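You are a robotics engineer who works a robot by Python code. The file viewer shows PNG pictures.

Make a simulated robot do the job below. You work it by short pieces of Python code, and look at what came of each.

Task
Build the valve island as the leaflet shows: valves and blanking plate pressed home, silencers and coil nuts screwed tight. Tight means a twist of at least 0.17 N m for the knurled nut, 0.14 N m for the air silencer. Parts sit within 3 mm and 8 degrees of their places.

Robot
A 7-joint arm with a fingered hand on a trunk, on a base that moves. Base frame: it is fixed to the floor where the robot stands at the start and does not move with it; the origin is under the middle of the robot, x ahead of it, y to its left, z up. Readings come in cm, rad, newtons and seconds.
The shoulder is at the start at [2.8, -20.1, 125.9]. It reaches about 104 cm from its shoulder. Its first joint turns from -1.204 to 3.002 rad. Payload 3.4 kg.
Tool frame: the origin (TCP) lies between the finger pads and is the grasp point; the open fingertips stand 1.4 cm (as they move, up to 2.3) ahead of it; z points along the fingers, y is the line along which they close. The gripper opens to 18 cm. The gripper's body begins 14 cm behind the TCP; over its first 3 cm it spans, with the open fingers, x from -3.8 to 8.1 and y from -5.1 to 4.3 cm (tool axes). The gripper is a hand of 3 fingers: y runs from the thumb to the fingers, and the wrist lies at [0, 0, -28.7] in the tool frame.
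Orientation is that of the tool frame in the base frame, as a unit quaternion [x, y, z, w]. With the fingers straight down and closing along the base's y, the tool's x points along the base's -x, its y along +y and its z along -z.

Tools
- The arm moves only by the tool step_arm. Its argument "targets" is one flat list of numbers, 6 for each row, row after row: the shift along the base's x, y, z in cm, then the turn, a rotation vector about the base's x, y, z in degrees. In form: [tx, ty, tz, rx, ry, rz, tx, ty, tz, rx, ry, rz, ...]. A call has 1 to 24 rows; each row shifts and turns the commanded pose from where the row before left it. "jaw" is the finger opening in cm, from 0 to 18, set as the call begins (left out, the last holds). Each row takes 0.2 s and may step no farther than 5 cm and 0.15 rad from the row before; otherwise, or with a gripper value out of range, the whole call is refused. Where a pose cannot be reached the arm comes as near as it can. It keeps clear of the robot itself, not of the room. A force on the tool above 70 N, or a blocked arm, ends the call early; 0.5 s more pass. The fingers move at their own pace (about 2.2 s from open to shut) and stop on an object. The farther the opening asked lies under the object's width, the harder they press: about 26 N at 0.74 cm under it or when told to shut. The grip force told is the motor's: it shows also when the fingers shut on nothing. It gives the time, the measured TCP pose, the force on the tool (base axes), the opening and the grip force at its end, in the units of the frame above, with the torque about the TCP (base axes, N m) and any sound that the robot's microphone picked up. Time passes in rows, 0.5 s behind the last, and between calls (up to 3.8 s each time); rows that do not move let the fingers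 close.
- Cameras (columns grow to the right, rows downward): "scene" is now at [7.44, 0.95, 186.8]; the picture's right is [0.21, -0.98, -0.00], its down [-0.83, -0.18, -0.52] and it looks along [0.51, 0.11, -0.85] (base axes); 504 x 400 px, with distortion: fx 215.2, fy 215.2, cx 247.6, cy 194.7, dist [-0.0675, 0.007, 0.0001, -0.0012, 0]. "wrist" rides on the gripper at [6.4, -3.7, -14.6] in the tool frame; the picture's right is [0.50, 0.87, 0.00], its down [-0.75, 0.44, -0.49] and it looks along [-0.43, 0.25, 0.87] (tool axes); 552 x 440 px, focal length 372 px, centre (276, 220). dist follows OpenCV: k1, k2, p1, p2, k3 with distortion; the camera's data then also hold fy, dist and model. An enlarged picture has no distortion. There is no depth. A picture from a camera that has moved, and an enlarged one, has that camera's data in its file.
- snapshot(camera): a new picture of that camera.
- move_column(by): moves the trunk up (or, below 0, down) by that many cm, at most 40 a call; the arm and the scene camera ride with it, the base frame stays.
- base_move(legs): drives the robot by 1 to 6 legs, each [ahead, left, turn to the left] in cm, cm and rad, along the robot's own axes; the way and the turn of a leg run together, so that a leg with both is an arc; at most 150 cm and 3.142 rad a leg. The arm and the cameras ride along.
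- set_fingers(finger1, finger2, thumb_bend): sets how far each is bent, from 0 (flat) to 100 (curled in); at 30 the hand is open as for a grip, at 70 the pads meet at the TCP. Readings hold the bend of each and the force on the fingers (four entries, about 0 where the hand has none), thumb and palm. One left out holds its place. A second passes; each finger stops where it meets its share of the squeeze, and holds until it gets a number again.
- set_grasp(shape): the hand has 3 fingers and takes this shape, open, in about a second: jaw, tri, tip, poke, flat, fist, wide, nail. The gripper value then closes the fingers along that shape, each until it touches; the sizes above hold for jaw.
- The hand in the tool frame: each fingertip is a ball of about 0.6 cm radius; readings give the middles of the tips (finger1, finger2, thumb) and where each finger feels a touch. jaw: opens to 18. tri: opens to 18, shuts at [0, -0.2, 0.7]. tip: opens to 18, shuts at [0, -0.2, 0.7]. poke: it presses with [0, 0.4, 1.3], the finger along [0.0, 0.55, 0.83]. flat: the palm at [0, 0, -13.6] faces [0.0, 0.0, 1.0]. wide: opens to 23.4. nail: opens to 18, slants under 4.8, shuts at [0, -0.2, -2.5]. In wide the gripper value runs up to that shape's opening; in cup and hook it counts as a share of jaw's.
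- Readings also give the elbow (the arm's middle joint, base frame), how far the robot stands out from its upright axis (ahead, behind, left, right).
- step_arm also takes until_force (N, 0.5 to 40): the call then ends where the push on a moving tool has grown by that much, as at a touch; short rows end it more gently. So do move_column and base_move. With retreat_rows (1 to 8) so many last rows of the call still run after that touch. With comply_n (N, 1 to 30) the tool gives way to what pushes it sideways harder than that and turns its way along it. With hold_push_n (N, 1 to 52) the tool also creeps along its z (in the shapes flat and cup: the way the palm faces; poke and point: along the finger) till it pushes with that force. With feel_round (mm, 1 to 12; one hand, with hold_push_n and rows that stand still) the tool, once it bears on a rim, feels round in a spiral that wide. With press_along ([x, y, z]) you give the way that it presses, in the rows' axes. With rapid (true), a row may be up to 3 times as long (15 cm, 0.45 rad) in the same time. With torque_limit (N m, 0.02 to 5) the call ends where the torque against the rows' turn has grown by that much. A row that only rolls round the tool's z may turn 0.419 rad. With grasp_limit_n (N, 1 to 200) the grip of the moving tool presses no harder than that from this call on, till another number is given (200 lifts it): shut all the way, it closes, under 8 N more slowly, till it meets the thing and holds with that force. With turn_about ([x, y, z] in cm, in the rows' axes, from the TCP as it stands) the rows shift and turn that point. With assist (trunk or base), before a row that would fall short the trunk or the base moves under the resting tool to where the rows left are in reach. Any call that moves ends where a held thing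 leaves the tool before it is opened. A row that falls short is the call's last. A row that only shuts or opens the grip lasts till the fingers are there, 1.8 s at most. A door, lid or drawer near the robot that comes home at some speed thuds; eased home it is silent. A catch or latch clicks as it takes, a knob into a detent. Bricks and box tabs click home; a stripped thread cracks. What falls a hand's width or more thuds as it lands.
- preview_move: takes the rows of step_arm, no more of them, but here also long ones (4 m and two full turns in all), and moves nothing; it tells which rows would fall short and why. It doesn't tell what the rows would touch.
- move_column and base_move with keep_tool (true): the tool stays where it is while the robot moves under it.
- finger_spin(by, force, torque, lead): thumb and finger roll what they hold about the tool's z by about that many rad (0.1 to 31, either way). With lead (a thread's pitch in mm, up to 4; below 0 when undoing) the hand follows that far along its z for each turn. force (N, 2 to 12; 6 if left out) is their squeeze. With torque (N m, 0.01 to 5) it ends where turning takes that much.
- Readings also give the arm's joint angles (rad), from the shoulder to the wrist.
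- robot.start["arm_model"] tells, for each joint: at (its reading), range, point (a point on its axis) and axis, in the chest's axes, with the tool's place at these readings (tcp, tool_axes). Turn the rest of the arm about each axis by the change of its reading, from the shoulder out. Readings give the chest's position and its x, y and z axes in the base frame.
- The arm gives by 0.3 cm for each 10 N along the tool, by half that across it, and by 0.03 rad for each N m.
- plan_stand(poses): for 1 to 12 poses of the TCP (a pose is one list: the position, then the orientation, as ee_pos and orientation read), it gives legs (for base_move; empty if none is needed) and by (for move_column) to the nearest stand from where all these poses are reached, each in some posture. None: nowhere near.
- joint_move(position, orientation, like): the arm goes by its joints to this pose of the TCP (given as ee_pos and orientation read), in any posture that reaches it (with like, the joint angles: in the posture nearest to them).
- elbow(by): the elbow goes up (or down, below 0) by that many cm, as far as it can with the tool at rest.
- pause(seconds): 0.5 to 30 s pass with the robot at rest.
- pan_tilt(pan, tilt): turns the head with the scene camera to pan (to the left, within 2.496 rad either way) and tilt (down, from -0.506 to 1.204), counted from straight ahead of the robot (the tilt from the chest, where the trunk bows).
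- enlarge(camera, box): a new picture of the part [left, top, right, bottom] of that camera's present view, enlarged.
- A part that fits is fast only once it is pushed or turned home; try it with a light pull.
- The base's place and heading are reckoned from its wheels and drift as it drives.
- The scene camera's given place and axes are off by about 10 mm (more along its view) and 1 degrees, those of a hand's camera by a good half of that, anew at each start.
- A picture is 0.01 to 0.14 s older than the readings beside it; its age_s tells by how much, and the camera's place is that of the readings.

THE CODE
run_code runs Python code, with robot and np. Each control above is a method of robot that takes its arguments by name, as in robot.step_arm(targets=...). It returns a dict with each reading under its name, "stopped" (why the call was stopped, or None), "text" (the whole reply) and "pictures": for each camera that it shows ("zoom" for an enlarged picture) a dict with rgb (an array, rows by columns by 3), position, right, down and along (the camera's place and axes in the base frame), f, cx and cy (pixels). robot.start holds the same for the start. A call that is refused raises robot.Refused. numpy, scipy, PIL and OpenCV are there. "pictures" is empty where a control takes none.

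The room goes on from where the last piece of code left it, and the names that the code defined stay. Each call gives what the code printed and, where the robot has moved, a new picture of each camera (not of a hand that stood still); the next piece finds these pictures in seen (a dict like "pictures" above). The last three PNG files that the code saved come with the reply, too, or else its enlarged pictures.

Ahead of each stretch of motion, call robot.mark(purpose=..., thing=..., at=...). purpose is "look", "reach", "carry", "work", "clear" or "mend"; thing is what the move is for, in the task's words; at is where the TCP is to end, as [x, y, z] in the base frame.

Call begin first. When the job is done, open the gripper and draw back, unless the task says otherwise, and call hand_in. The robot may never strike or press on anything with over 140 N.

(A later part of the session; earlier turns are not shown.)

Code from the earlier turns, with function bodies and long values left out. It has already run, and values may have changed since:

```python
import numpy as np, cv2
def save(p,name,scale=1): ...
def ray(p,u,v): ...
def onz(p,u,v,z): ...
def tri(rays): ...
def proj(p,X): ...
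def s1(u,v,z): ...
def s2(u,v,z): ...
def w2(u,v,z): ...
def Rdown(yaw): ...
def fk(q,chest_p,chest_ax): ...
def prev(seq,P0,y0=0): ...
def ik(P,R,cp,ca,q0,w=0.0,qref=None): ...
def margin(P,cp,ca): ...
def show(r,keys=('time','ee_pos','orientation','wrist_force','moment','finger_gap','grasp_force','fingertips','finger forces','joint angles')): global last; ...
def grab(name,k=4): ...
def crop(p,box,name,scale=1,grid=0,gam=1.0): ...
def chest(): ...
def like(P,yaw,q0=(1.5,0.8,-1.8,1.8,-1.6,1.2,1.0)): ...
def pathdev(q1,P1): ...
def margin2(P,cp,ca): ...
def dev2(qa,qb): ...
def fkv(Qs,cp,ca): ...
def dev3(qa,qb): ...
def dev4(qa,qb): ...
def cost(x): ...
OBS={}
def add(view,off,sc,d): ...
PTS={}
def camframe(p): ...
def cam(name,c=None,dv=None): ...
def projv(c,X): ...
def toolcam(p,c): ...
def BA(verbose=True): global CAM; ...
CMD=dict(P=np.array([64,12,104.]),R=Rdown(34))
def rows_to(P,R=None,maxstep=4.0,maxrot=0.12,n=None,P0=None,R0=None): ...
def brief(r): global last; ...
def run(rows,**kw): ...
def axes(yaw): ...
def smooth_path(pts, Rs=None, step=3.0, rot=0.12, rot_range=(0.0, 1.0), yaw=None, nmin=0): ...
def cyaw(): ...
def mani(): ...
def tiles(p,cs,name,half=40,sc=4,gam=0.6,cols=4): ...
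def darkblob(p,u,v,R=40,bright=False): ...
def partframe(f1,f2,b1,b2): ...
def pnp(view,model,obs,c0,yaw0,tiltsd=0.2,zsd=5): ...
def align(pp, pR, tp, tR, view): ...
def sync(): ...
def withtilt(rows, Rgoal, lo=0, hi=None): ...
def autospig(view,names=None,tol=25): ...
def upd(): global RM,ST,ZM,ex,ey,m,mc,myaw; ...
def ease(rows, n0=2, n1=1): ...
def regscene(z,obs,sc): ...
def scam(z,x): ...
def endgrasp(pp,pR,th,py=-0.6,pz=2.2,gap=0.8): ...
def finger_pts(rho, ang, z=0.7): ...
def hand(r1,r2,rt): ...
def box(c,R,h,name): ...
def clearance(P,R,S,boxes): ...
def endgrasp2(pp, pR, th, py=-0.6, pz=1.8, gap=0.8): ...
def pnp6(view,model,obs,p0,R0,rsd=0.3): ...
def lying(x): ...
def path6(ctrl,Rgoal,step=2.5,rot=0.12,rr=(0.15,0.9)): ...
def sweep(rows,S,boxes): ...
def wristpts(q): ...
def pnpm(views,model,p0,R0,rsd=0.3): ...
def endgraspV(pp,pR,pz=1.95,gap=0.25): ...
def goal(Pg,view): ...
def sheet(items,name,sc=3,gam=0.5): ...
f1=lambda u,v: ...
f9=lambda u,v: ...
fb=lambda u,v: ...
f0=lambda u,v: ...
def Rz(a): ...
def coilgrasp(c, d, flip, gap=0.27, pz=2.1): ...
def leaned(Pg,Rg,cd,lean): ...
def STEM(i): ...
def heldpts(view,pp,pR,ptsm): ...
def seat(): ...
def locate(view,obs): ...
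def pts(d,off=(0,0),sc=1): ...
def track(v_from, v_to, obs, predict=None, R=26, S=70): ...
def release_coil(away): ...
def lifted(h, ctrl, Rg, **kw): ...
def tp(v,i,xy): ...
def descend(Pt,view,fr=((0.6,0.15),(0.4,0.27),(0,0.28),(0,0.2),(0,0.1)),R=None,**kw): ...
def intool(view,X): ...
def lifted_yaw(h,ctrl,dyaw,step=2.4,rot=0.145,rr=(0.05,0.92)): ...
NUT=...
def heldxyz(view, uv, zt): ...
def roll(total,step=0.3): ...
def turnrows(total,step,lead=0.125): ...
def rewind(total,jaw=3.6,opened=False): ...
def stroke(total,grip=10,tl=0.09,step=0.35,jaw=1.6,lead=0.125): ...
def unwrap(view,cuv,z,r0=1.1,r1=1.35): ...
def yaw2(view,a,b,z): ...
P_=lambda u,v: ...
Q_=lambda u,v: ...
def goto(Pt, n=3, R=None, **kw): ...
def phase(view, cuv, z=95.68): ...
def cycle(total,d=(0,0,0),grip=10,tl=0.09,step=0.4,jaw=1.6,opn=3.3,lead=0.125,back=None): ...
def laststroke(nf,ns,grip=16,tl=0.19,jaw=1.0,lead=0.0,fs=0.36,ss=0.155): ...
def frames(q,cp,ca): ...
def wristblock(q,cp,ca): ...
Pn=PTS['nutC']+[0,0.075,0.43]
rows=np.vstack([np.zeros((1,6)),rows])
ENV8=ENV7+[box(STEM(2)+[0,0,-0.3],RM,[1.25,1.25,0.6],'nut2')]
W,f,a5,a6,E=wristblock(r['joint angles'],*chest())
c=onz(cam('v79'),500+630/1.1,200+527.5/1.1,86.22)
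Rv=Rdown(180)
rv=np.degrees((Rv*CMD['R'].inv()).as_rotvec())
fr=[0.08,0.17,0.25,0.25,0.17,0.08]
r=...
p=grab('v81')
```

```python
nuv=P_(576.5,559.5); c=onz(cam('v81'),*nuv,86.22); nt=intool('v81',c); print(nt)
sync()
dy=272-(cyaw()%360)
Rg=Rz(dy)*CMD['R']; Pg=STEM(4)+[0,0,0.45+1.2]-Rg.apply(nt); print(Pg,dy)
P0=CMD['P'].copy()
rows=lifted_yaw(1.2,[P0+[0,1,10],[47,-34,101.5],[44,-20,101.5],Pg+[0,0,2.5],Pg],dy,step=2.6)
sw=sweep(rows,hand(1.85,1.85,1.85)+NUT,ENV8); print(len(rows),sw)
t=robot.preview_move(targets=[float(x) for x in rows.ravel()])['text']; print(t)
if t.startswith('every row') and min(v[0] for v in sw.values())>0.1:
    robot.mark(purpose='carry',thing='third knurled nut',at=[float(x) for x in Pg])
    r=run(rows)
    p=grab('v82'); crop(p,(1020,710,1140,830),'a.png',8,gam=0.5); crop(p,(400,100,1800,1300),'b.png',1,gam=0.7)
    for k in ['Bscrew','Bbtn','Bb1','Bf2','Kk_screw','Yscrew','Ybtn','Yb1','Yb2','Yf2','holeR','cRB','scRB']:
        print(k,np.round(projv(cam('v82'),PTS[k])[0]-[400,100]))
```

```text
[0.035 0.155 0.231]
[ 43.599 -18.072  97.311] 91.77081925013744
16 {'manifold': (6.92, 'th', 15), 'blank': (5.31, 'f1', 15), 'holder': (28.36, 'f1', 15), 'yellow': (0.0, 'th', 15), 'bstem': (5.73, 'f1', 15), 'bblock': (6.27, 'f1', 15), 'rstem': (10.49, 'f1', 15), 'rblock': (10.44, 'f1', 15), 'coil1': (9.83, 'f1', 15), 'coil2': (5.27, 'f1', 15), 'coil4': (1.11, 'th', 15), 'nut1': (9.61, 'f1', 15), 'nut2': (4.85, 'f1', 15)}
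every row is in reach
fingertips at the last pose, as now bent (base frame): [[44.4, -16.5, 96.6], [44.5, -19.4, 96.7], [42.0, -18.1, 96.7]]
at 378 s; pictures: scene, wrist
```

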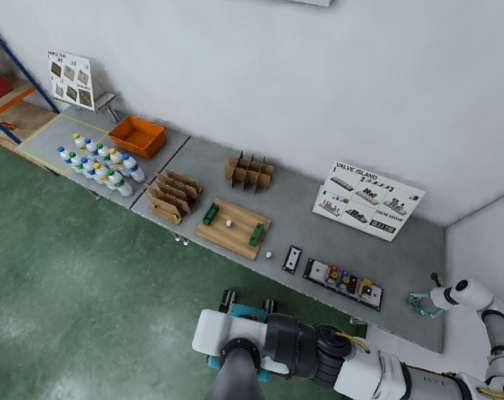

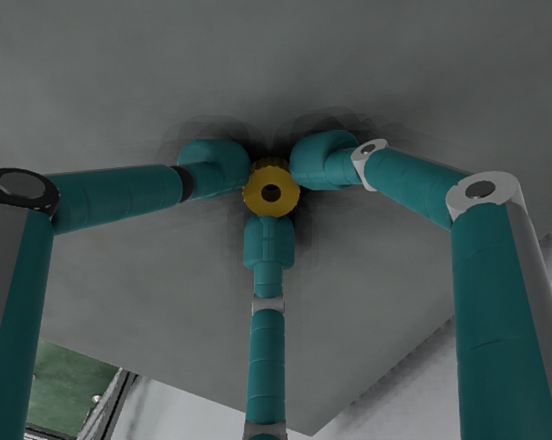

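```python
robot.mark(purpose='carry',thing='third knurled nut',at=[float(x) for x in Pg])
r=run(rows)
p=grab('v82'); crop(p,(1020,710,1140,830),'a.png',8,gam=0.5); crop(p,(400,100,1800,1300),'b.png',1,gam=0.7)
for k in ['Bscrew','Bbtn','Bb1','Bf2','Kk_screw','Yscrew','Ybtn','Yb1','Yb2','Yf2','holeR','cRB','scRB']:
    print(k,np.round(projv(cam('v82'),PTS[k])[0]-[400,100]))
```

```text
t 381.5 pos [43.53, -18.05, 97.4] yaw -88.1 tilt [0.16 0.16] F [0.7, -0.4, -0.1] M [-0.03, -0.01, -0.04] gap 2.29 grip 6.7
   tips [[1.55, 0.89, 0.72], [-1.39, 0.85, 0.66], [-0.03, -1.52, 0.62]] ff [5.4, 6.1, 0.0, 0.0, 5.3, 0.0] q [0.892, 1.995, -1.08, 2.129, -1.429, 1.283, -2.798]
   >> touch: [[1.12, 0.72, 0.69], [-1.01, 0.61, 0.59], [-0.02, -1.11, 0.58]]
   >> joints allow a turn about the tool's z of: [6.283, -0.175]
Bscrew [1462.   20.]
Bbtn [1360.  -65.]
Bb1 [1413.  183.]
Bf2 [1090. -497.]
Kk_screw [1076.  315.]
Yscrew [921. 685.]
Ybtn [833. 625.]
Yb1 [910. 783.]
Yb2 [1039.  630.]
Yf2 [594. 317.]
holeR [571. 747.]
cRB [681. 932.]
scRB [651. 909.]
at 382 s; pictures: scene, wrist, a.png, b.png
```

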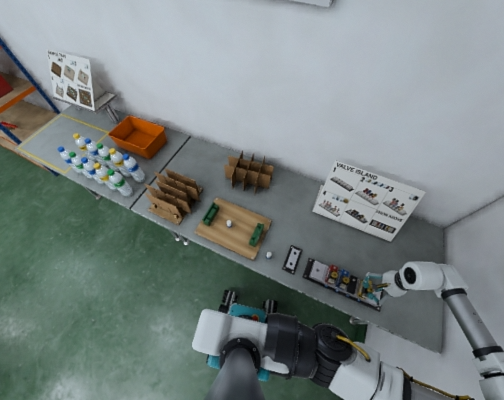

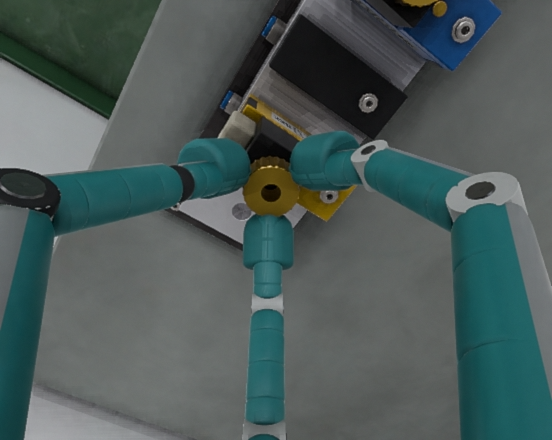

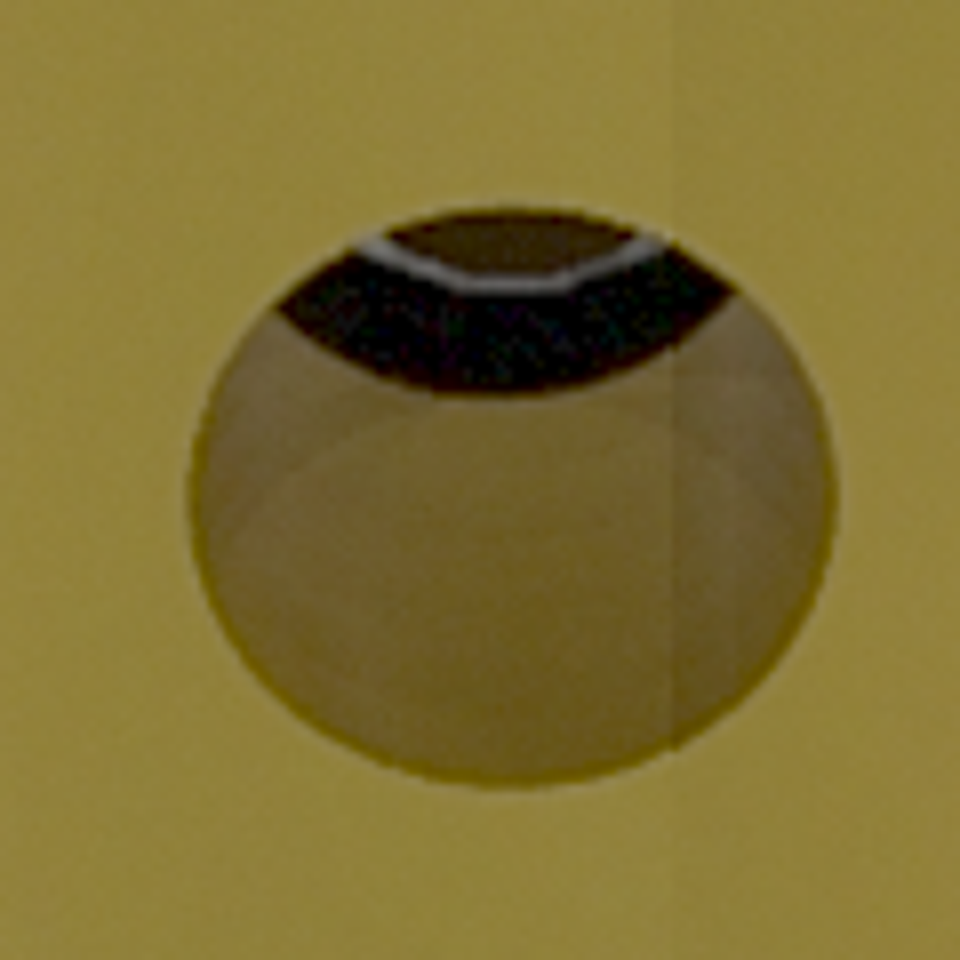

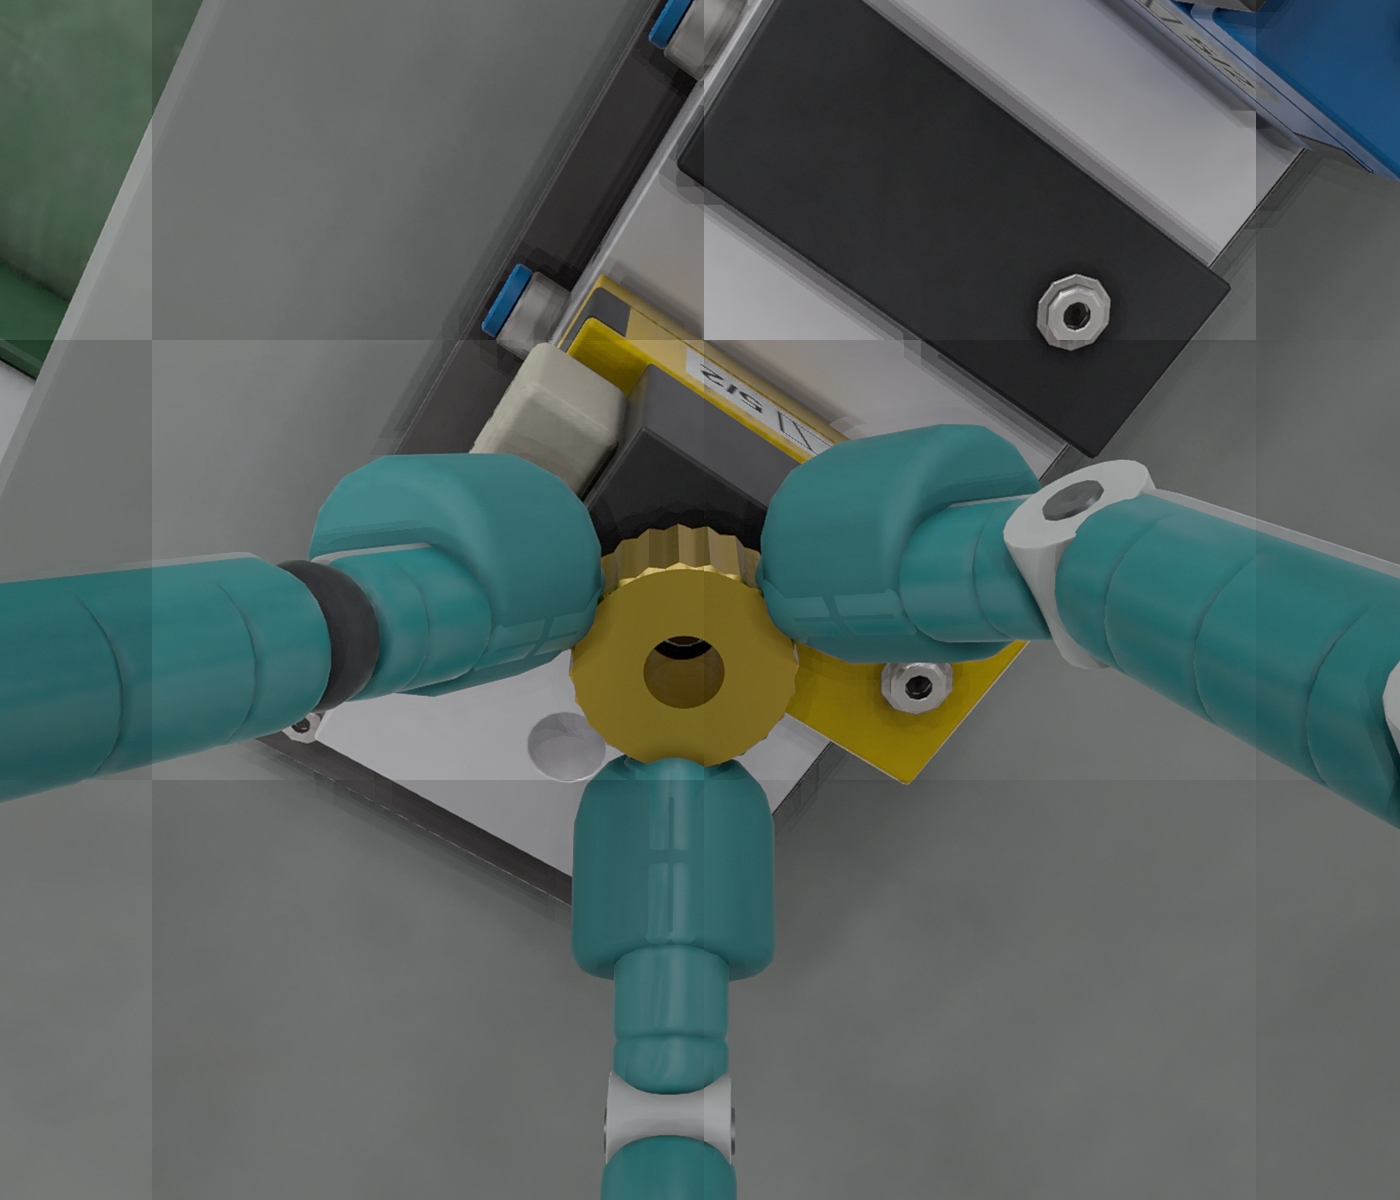

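```python
o=pts({'Kk_screw':(1077,316),'Yscrew':(918,686),'Yb1':(907,785),'Yf2':(591,316),'holeR':(567,747),'scRF':(302,724),'Kk_b1':(1231,289),'Kk_b2':(1098,458),'Kk_f2':(676,166)},(400,100),1)
locate('v82',o); OBS['v82']=o; cc=cam('v82')
nuv=(1020+513/8,710+497/8)
c,zt=heldxyz('v82',nuv,0.23); b=c+[0,0,-1.2]; print(b,STEM(4)-b)
print('glimpse',onz(cc,1020+511/8,710+(277-180)/8,95.43)-b)
```

```text
dv [-1.5  0.5  1.4] [ 0.054  0.004 -0.083] res {'Kk_screw': [-1.9, -1.6], 'Yscrew': [1.2, 0.1], 'Yb1': [1.0, -0.5], 'Yf2': [-0.7, 0.1], 'holeR': [0.7, 0.7], 'scRF': [-0.2, 0.3], 'Kk_b1': [1.9, -0.2], 'Kk_b2': [-4.4, 0.7], 'Kk_f2': [2.5, 0.6]}
[ 43.711 -17.921  95.887] [ 0.043 -0.11  -0.456]
glimpse [ 0.058 -0.132 -0.457]
at 382 s; pictures: none, as the robot has not moved
```

```python
r=run([[0.05,-0.17,-0.15,0,0,0],[0,0,-0.15,0,0,0]],until_force=3)
p=grab('v83'); o2=track('v82','v83',OBS['v82'],predict=True); locate('v83',o2); OBS['v83']=o2
c,zt=heldxyz('v83',nuv,0.23); b=c+[0,0,-1.2]; e=STEM(4)-b; print(b,e)
if np.linalg.norm(e[:2])<0.09:
    robot.mark(purpose='work',thing='third knurled nut',at=[43.7,-18.05,96.3])
    r=run([[e[0]*0.7,e[1]*0.7,-0.05,0,0,0]]+[[0,0,-0.15,0,0,0]]*6,until_force=4)
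    p=grab('v84'); o2=track('v83','v84',OBS['v83'],predict=True); locate('v84',o2); OBS['v84']=o2
    c,zt=heldxyz('v84',nuv,0.23); b=c+[0,0,-1.2]; print(b,STEM(4)-b)
crop(p,(1020,710,1140,830),'a.png',8,gam=0.5)
```

```text
t 382.5 pos [43.61, -18.21, 97.18] yaw -88.1 tilt [0.16 0.16] F [0.0, 0.6, -0.6] M [-0.01, -0.01, 0.0] gap 2.29 grip 6.3
   tips [[1.55, 0.89, 0.72], [-1.39, 0.85, 0.66], [-0.03, -1.52, 0.62]] ff [5.8, 6.0, 0.1, 0.1, 5.0, 0.0] q [0.89, 1.995, -1.087, 2.126, -1.431, 1.276, -2.803]
   >> touch: [[1.2, 0.68, 0.69], [-0.94, 0.75, 0.63], [0.02, -0.95, 0.62]]
   >> joints allow a turn about the tool's z of: [6.283, -0.175]
dv [-0.4  0.9  1. ] [-0.025 -0.001  0.024] res {'Kk_screw': [-3.3, -0.5], 'Yscrew': [-0.3, 0.3], 'Yf2': [-1.4, 0.5], 'holeR': [0.8, 0.8], 'scRF': [-1.6, -0.4], 'Kk_b1': [0.6, 1.3], 'Kk_b2': [3.1, -3.5], 'Kk_f2': [1.9, 1.3]}
[ 43.705 -18.036  95.774] [ 0.049  0.004 -0.343]
t 384.4 pos [43.61, -18.11, 96.56] yaw -88.1 tilt [0.32 0.17] F [0.2, 1.1, 1.7] M [0.01, -0.02, -0.01] gap 2.27 grip 9.8
   tips [[1.55, 0.89, 0.72], [-1.32, 0.93, 0.6], [-0.04, -1.44, 0.56]] ff [9.8, 8.8, 0.0, 0.1, 8.2, 0.0] q [0.885, 1.993, -1.101, 2.124, -1.44, 1.257, -2.803]
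   >> touch: [[1.21, 0.72, 0.74], [-1.0, 0.82, 0.64], [0.0, -1.0, 0.64]]
   >> joints allow a turn about the tool's z of: [6.283, -0.175]
   >> stopped in row 7: the force on the tool changed by as much as was asked; the commanded pose now lies on the row's line, as far along as the tool got
   stopped: stopped in row 7: the force on the tool changed by as much as was asked; the commanded pose now lies on the row's line, as far along as the tool got
dv [-0.3 -2.4 -0.8] [ 0.093 -0.034  0.068] res {'Kk_screw': [-5.2, -2.9], 'Yscrew': [-0.1, -2.9], 'Yf2': [-1.7, -0.8], 'holeR': [2.1, -0.1], 'scRF': [-1.6, -1.0], 'Kk_b1': [-1.4, -1.5], 'Kk_b2': [7.9, 9.4], 'Kk_f2': [0.8, 0.7]}
[ 43.681 -18.028  95.198] [ 0.073 -0.004  0.233]
at 384 s; pictures: scene, wrist, a.png
```

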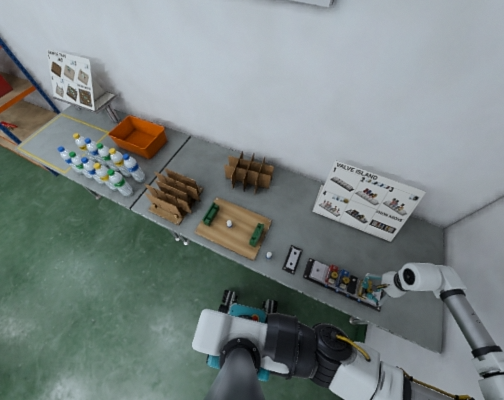

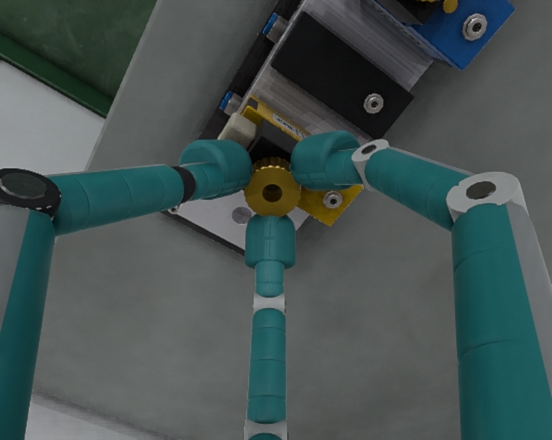

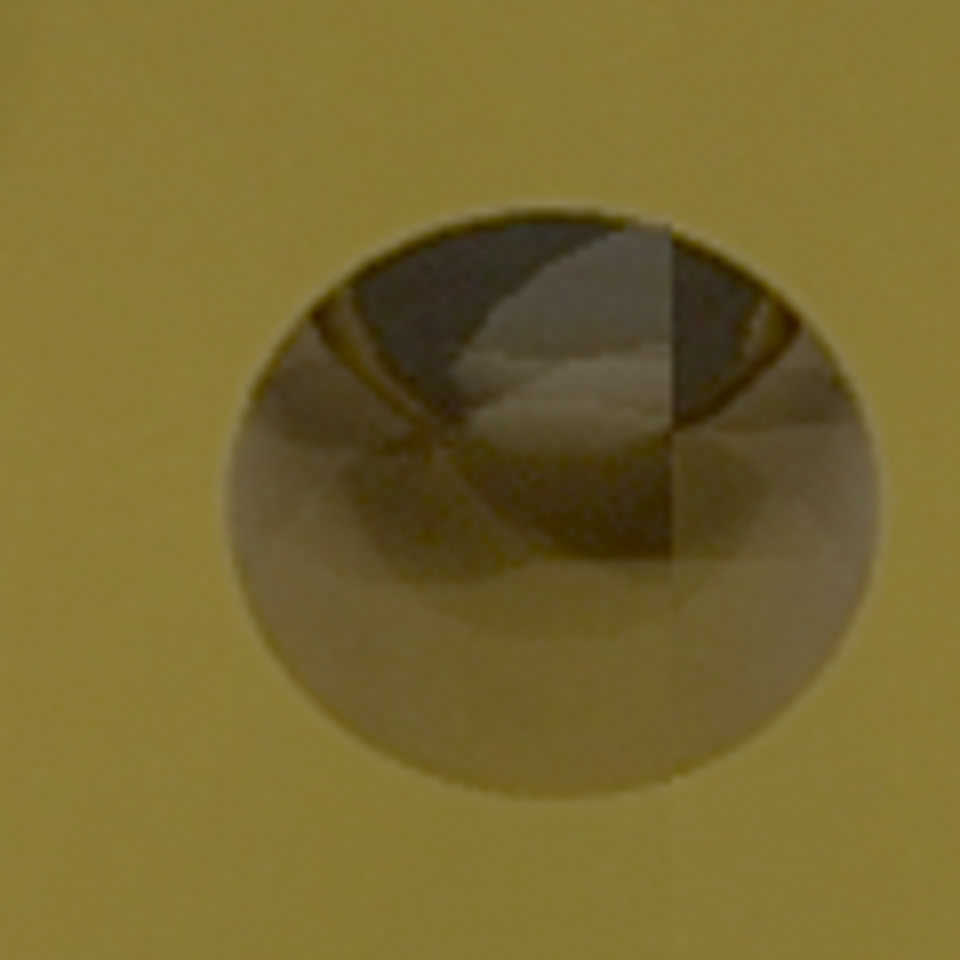

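```python
rows=turnrows(5.65,0.35,lead=0)
r=run(rows,hold_push_n=4,press_along=[0,0,-1],torque_limit=0.12,turn_about=[0.2,0.08,0])
sync()
p=grab('v85'); crop(p,(1020,710,1140,830),'a.png',8,gam=0.5); crop(p,(700,400,1500,1100),'b.png',1.2,gam=0.6)
```

```text
t 388.5 pos [43.56, -18.27, 96.25] yaw -51.7 tilt [0.15 0.05] F [0.0, 1.3, 3.5] M [0.06, -0.02, 0.01] gap 2.27 grip 9.5
   tips [[1.52, 0.97, 0.71], [-1.29, 1.01, 0.62], [-0.04, -1.44, 0.56]] ff [9.6, 9.0, 0.0, 0.0, 7.7, 0.1] q [0.323, 2.208, -0.85, 2.131, -1.211, 0.887, 2.731]
   >> touch: [[1.18, 0.81, 0.73], [-1.01, 0.76, 0.63], [0.06, -0.98, 0.65]]
   >> joints allow a turn about the tool's z of: [0.873, -5.76]
   stopped: None
at 388 s; pictures: scene, wrist, a.png, b.png
```

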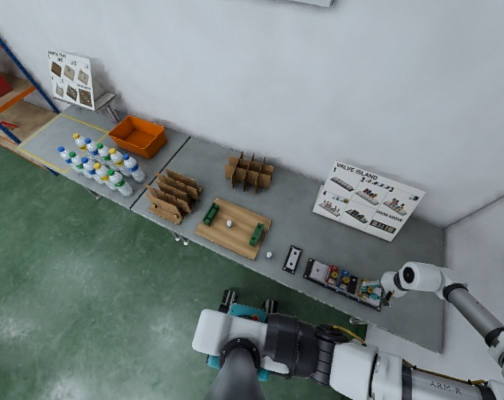

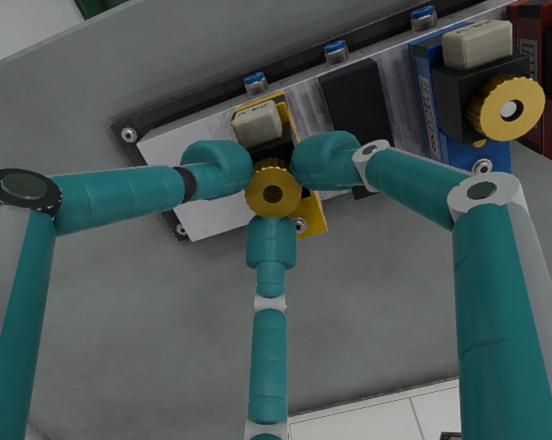

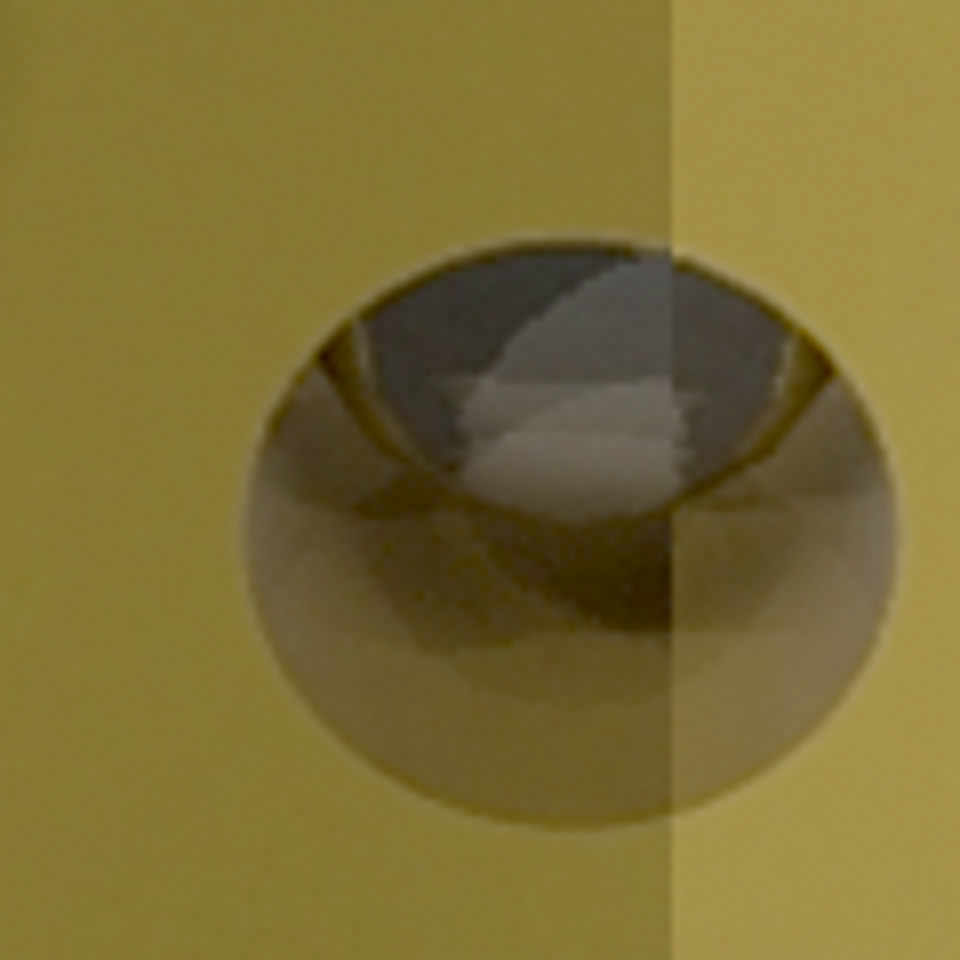

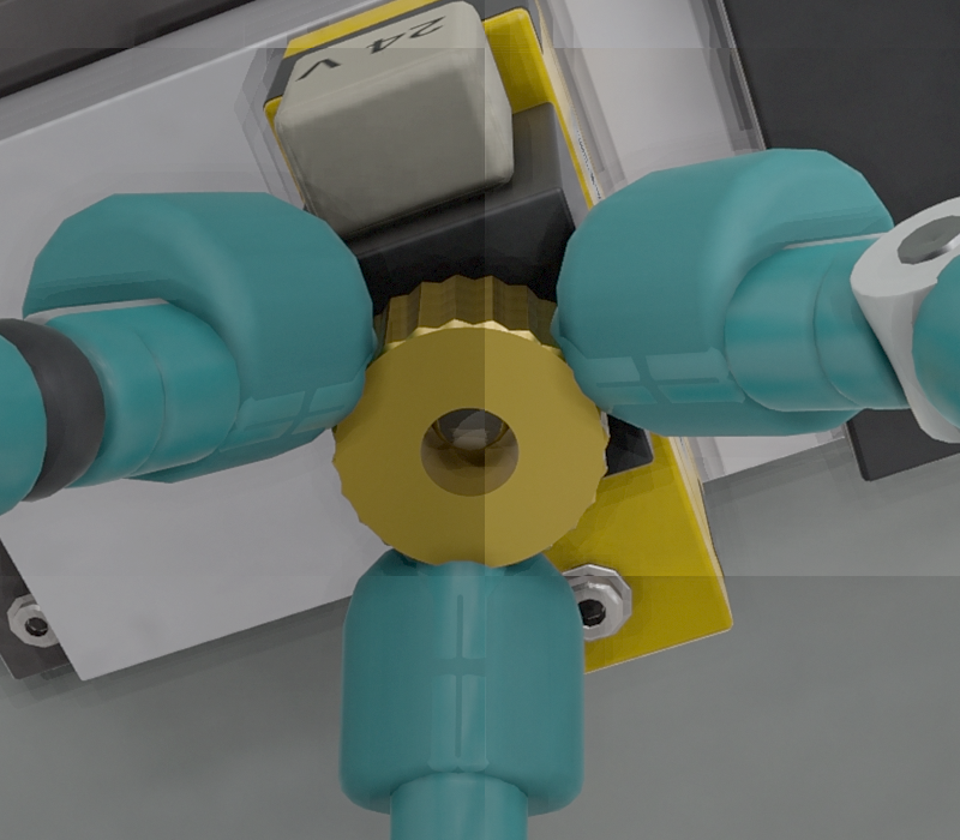

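```python
rows=np.vstack([np.zeros((1,6)),[[0.17,0.24,0.3,0,0,0]],turnrows(-5.6,0.41)])
r=run(rows,jaw=3.4,torque_limit=0.15)
p=grab('v86'); crop(p,(700,400,1500,1100),'a.png',1.5,gam=0.6)
```

```text
t 393.2 pos [43.72, -18.03, 96.52] yaw -91.0 tilt [0.25 0.24] F [0.7, 0.2, -0.3] M [-0.01, 0.03, -0.02] gap 3.47 grip 0.2
   tips [[2.0, 1.17, 0.72], [-2.0, 1.22, 0.68], [0.0, -2.23, 0.71]] ff [0.1, 0.0, 0.1, 0.0, 0.1, 0.1] q [0.796, 2.002, -1.038, 2.124, -1.422, 1.225, -2.751]
   >> joints allow a turn about the tool's z of: [6.283, -0.175]
at 393 s; pictures: scene, wrist, a.png
```

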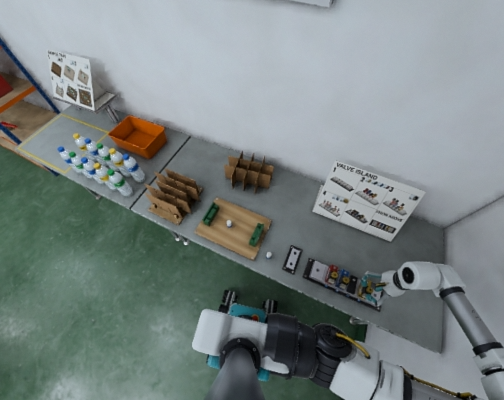

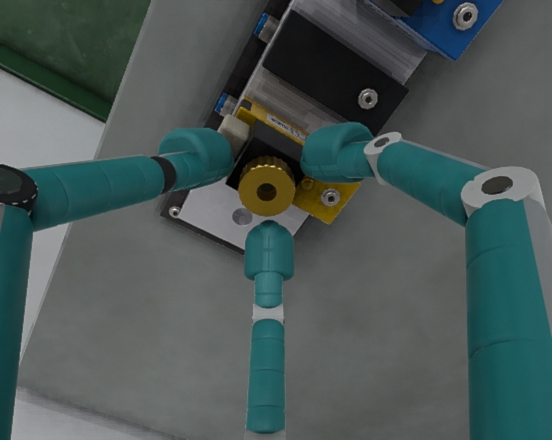

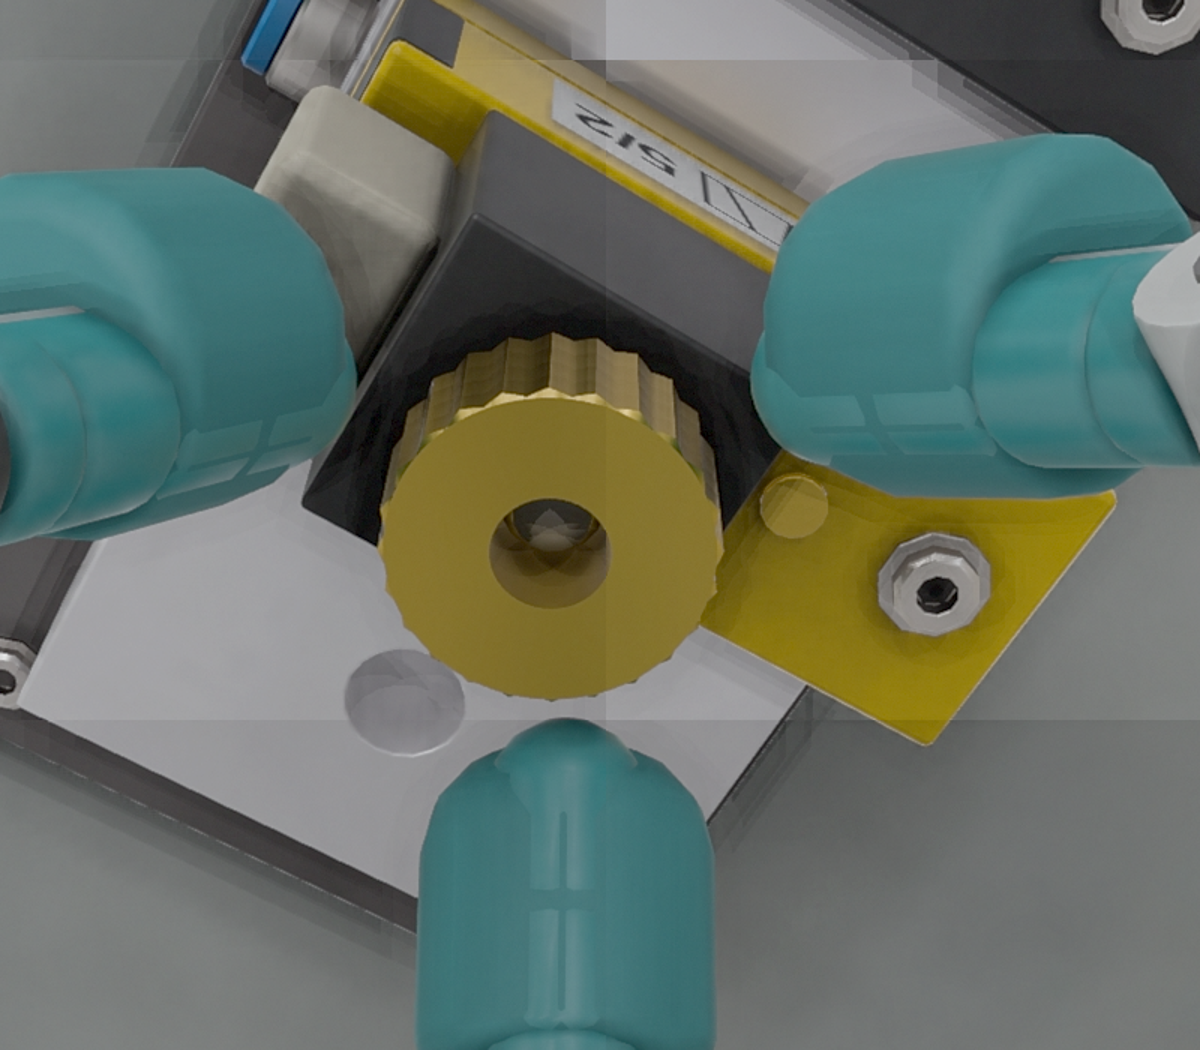

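```python
r=run(np.vstack([np.zeros((1,6)),turnrows(5.6,0.4)]),jaw=1.6,grasp_limit_n=10,torque_limit=0.09)
for zend in (96.36,96.26):
    if r['stopped']: break
    F=np.array(r['wrist_force']); dz=float(np.clip(zend-r['ee_pos'][2],-0.05,0.15))
    r=cycle(5.6,d=(np.clip(0.02*F[0],-.06,.06),np.clip(0.02*F[1],-.06,.06),dz))
p=grab('v87'); crop(p,(700,400,1500,1100),'a.png',1.5,gam=0.6)
```

```text
t 397.7 pos [43.84, -18.06, 96.42] yaw -51.7 tilt [0.1  0.21] F [-1.0, 0.0, -0.1] M [-0.01, 0.02, 0.06] gap 2.16 grip 7.3
   tips [[1.55, 0.81, 0.74], [-1.41, 0.79, 0.66], [0.04, -1.6, 0.73]] ff [6.7, 5.0, 0.0, 0.0, 6.0, 0.1] q [0.328, 2.19, -0.84, 2.129, -1.227, 0.904, 2.749]
   >> touch: [[1.09, 0.63, 0.68], [-1.1, 0.51, 0.72], [0.14, -1.15, 0.7]]
   >> joints allow a turn about the tool's z of: [0.873, -5.76]
t 402.1 pos [43.81, -18.3, 96.39] yaw -91.1 tilt [-0.08  0.08] F [0.9, 0.3, -0.4] M [0.0, 0.02, -0.02] gap 3.26 grip 0.0
   tips [[1.98, 1.09, 0.84], [-1.9, 1.11, 0.66], [0.01, -2.15, 0.63]] ff [0.1, 0.0, 0.0, 0.1, 0.0, 0.0] q [0.817, 1.997, -1.052, 2.122, -1.429, 1.237, -2.745]
   >> joints allow a turn about the tool's z of: [6.283, -0.175]
t 406.2 pos [43.83, -18.15, 96.21] yaw -51.7 tilt [-0.16  0.2 ] F [-1.7, 0.1, 1.3] M [0.01, 0.01, 0.04] gap 2.33 grip 7.2
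   tips [[1.43, 0.76, 0.81], [-1.39, 0.83, 0.58], [-0.05, -1.58, 0.62]] ff [6.7, 6.5, 0.1, 0.0, 7.0, 0.0] q [0.349, 2.175, -0.841, 2.126, -1.243, 0.93, 2.759]
   >> touch: [[1.11, 0.59, 0.65], [-0.97, 0.57, 0.56], [-0.02, -1.15, 0.64]]
   >> joints allow a turn about the tool's z of: [0.873, -5.76]
t 410.4 pos [43.81, -18.17, 96.16] yaw -91.0 tilt [0.08 0.08] F [-0.3, 0.1, -0.6] M [0.03, 0.03, 0.0] gap 3.17 grip 0.1
   tips [[2.02, 1.12, 0.76], [-2.06, 1.11, 0.75], [-0.04, -2.31, 0.77]] ff [0.0, 0.0, 0.0, 0.0, 0.0, 0.1] q [0.798, 2.0, -1.044, 2.122, -1.424, 1.223, -2.749]
   >> joints allow a turn about the tool's z of: [6.283, -0.175]
t 414.7 pos [43.86, -18.11, 96.07] yaw -51.4 tilt [-0.05  0.15] F [-1.3, 0.0, -0.2] M [0.0, -0.01, 0.01] gap 2.14 grip 7.8
   tips [[1.45, 0.79, 0.68], [-1.32, 0.79, 0.72], [0.03, -1.58, 0.73]] ff [8.1, 7.2, 0.1, 0.0, 9.2, 0.0] q [0.365, 2.166, -0.85, 2.128, -1.251, 0.935, 2.759]
   >> touch: [[1.16, 0.62, 0.76], [-1.05, 0.59, 0.75], [0.08, -1.16, 0.69]]
   >> joints allow a turn about the tool's z of: [0.873, -5.76]
at 415 s; pictures: scene, wrist, a.png
```

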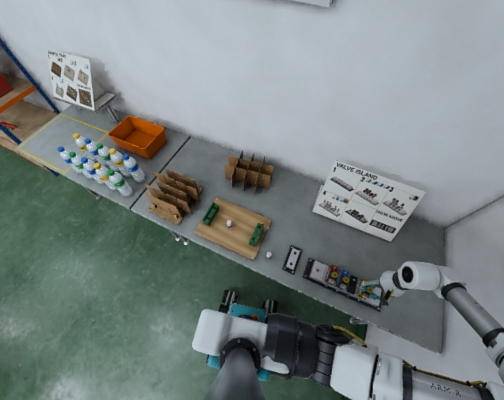

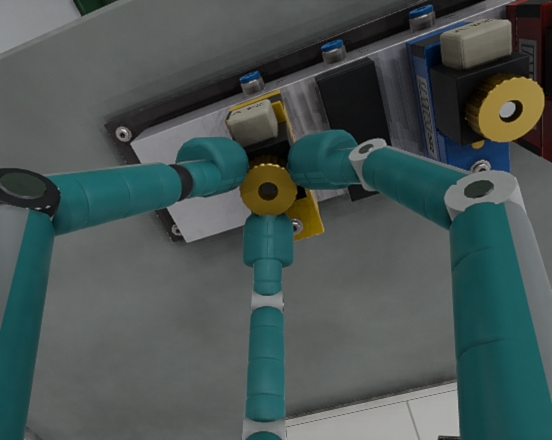

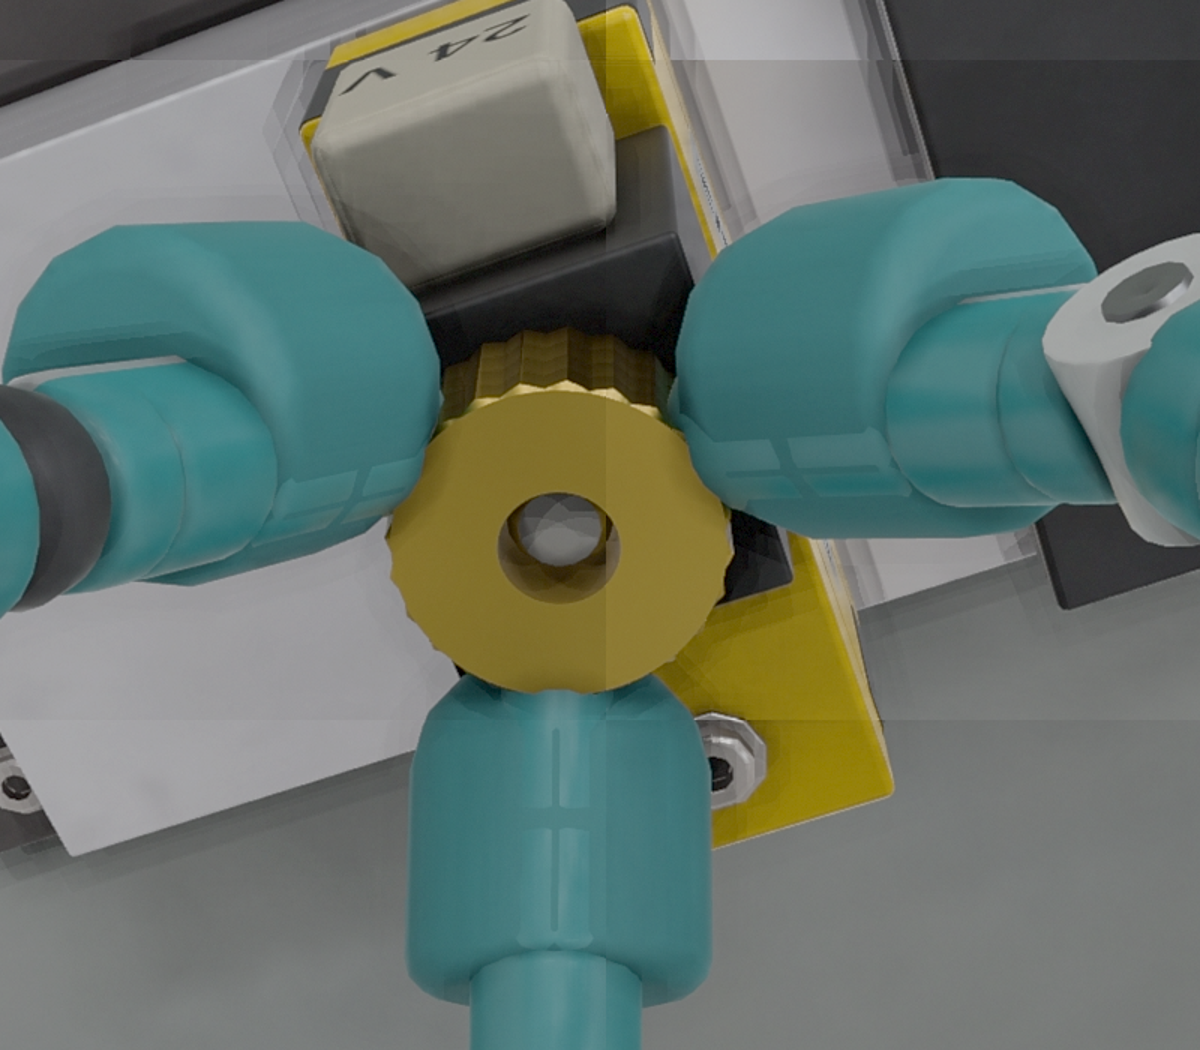

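```python
rows=np.vstack([np.zeros((1,6)),turnrows(-4.8,0.41)]); rows[1:,:3]+=np.array([-0.03,0.03,0.16])/(len(rows)-1)
r=run(rows,jaw=3.3,torque_limit=0.15)
if not r['stopped'] and 96.1<r['ee_pos'][2]<96.36: r=laststroke(8,12,lead=0.05)
p=grab('v88'); crop(p,(700,400,1500,1100),'a.png',1.5,gam=0.6)
```

```text
t 418.7 pos [43.73, -17.97, 96.33] yaw -136.8 tilt [-0.11 -0.04] F [0.1, -0.1, -1.0] M [-0.01, 0.01, -0.03] gap 3.32 grip 0.3
   tips [[1.93, 1.28, 0.66], [-1.92, 1.13, 0.6], [0.02, -2.28, 0.7]] ff [0.0, 0.0, 0.0, 0.0, 0.1, 0.0] q [0.778, 2.004, -1.033, 2.122, -1.421, 1.216, -1.95]
   >> joints allow a turn about the tool's z of: [5.585, -1.047]
t 423.1 pos [43.86, -18.06, 96.25] yaw 10.6 tilt [-0.03  0.34] F [1.1, -1.3, -1.0] M [-0.04, 0.0, 0.18] gap 2.38 grip 15.6
   tips [[1.54, 0.67, 0.53], [-1.19, 0.79, 0.55], [0.05, -1.57, 0.58]] ff [14.5, 14.8, 0.0, 0.0, 16.2, 0.0] q [0.504, 2.093, -0.897, 2.122, -1.323, 1.045, 1.721]
   >> touch: [[1.24, 0.46, 0.62], [-1.04, 0.6, 0.6], [0.04, -1.3, 0.51]]
   >> joints allow a turn about the tool's z of: [1.92, -4.712]
   >> stopped in row 16: the torque grew by the amount asked; the commanded pose is now the measured one
   stopped: stopped in row 16: the torque grew by the amount asked; the commanded pose is now the measured one
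at 423 s; pictures: scene, wrist, a.png
```

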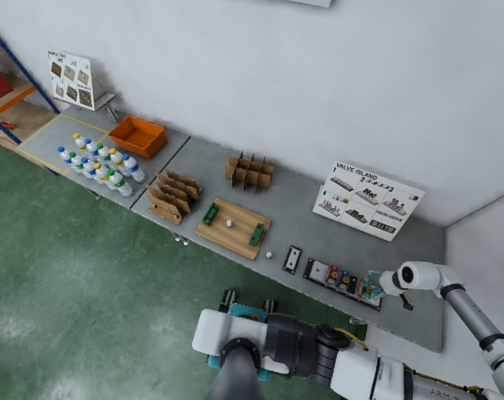

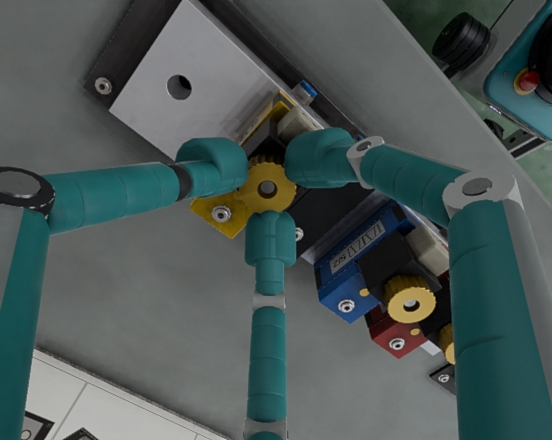

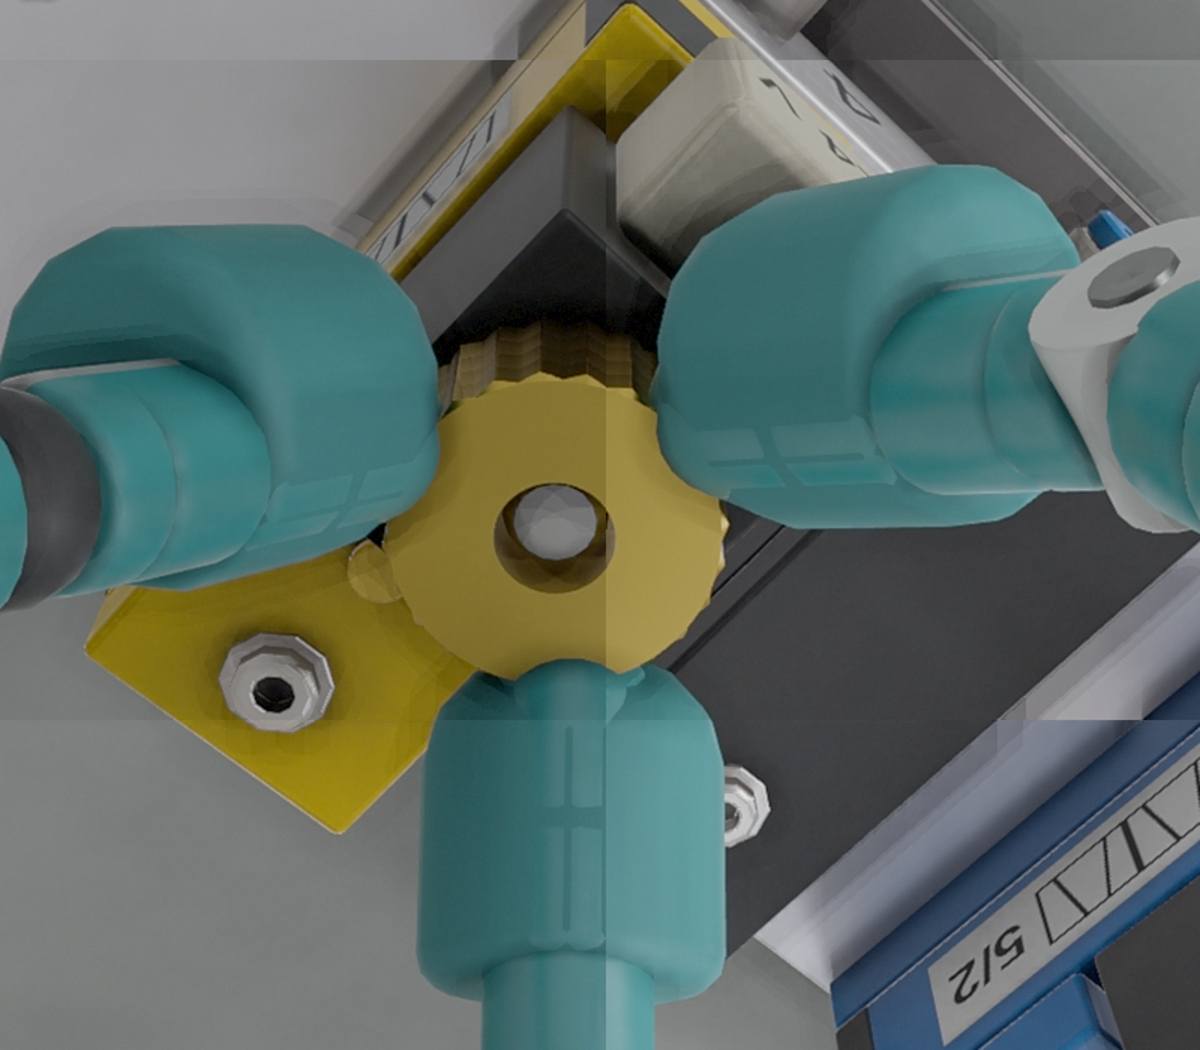

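```python
r=run(turnrows(0.21,0.07,lead=0),torque_limit=0.08)
r=robot.pause(seconds=0.5); brief(r)
p=grab('v89'); crop(p,(700,400,1500,1100),'a.png',1.2,gam=0.6)
print(phase('v88',P_(555,538)))
```

```text
t 424.6 pos [43.85, -18.19, 96.07] yaw -0.7 tilt [-0.11  0.57] F [0.5, 0.6, -0.5] M [-0.03, 0.02, 0.27] gap 2.38 grip 15.9
   tips [[1.54, 0.67, 0.53], [-1.27, 0.79, 0.59], [0.05, -1.57, 0.58]] ff [15.1, 16.2, 0.1, 0.0, 15.5, 0.1] q [0.48, 2.105, -0.892, 2.119, -1.307, 1.03, 1.902]
   >> touch: [[1.21, 0.53, 0.59], [-0.96, 0.59, 0.52], [0.1, -1.31, 0.59]]
   >> joints allow a turn about the tool's z of: [1.745, -4.887]
   >> stopped in row 3: the torque grew by the amount asked; the commanded pose is now the measured one
   stopped: stopped in row 3: the torque grew by the amount asked; the commanded pose is now the measured one
t 425.1 pos [43.85, -18.19, 96.07] yaw -0.6 tilt [-0.11  0.57] F [1.1, 0.4, -0.3] M [0.0, -0.01, 0.27] gap 2.38 grip 15.9
   tips [[1.39, 0.69, 0.61], [-1.27, 0.79, 0.59], [0.05, -1.57, 0.58]] ff [15.1, 16.1, 0.1, 0.1, 15.7, 0.0] q [0.482, 2.105, -0.892, 2.117, -1.307, 1.03, 1.901]
   >> mean force: [0.89, 0.84, -0.37]
   >> touch: [[1.13, 0.59, 0.59], [-0.99, 0.55, 0.63], [0.06, -1.37, 0.57]]
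(0.1, 11.2)
at 425 s; pictures: scene, wrist, a.png
```

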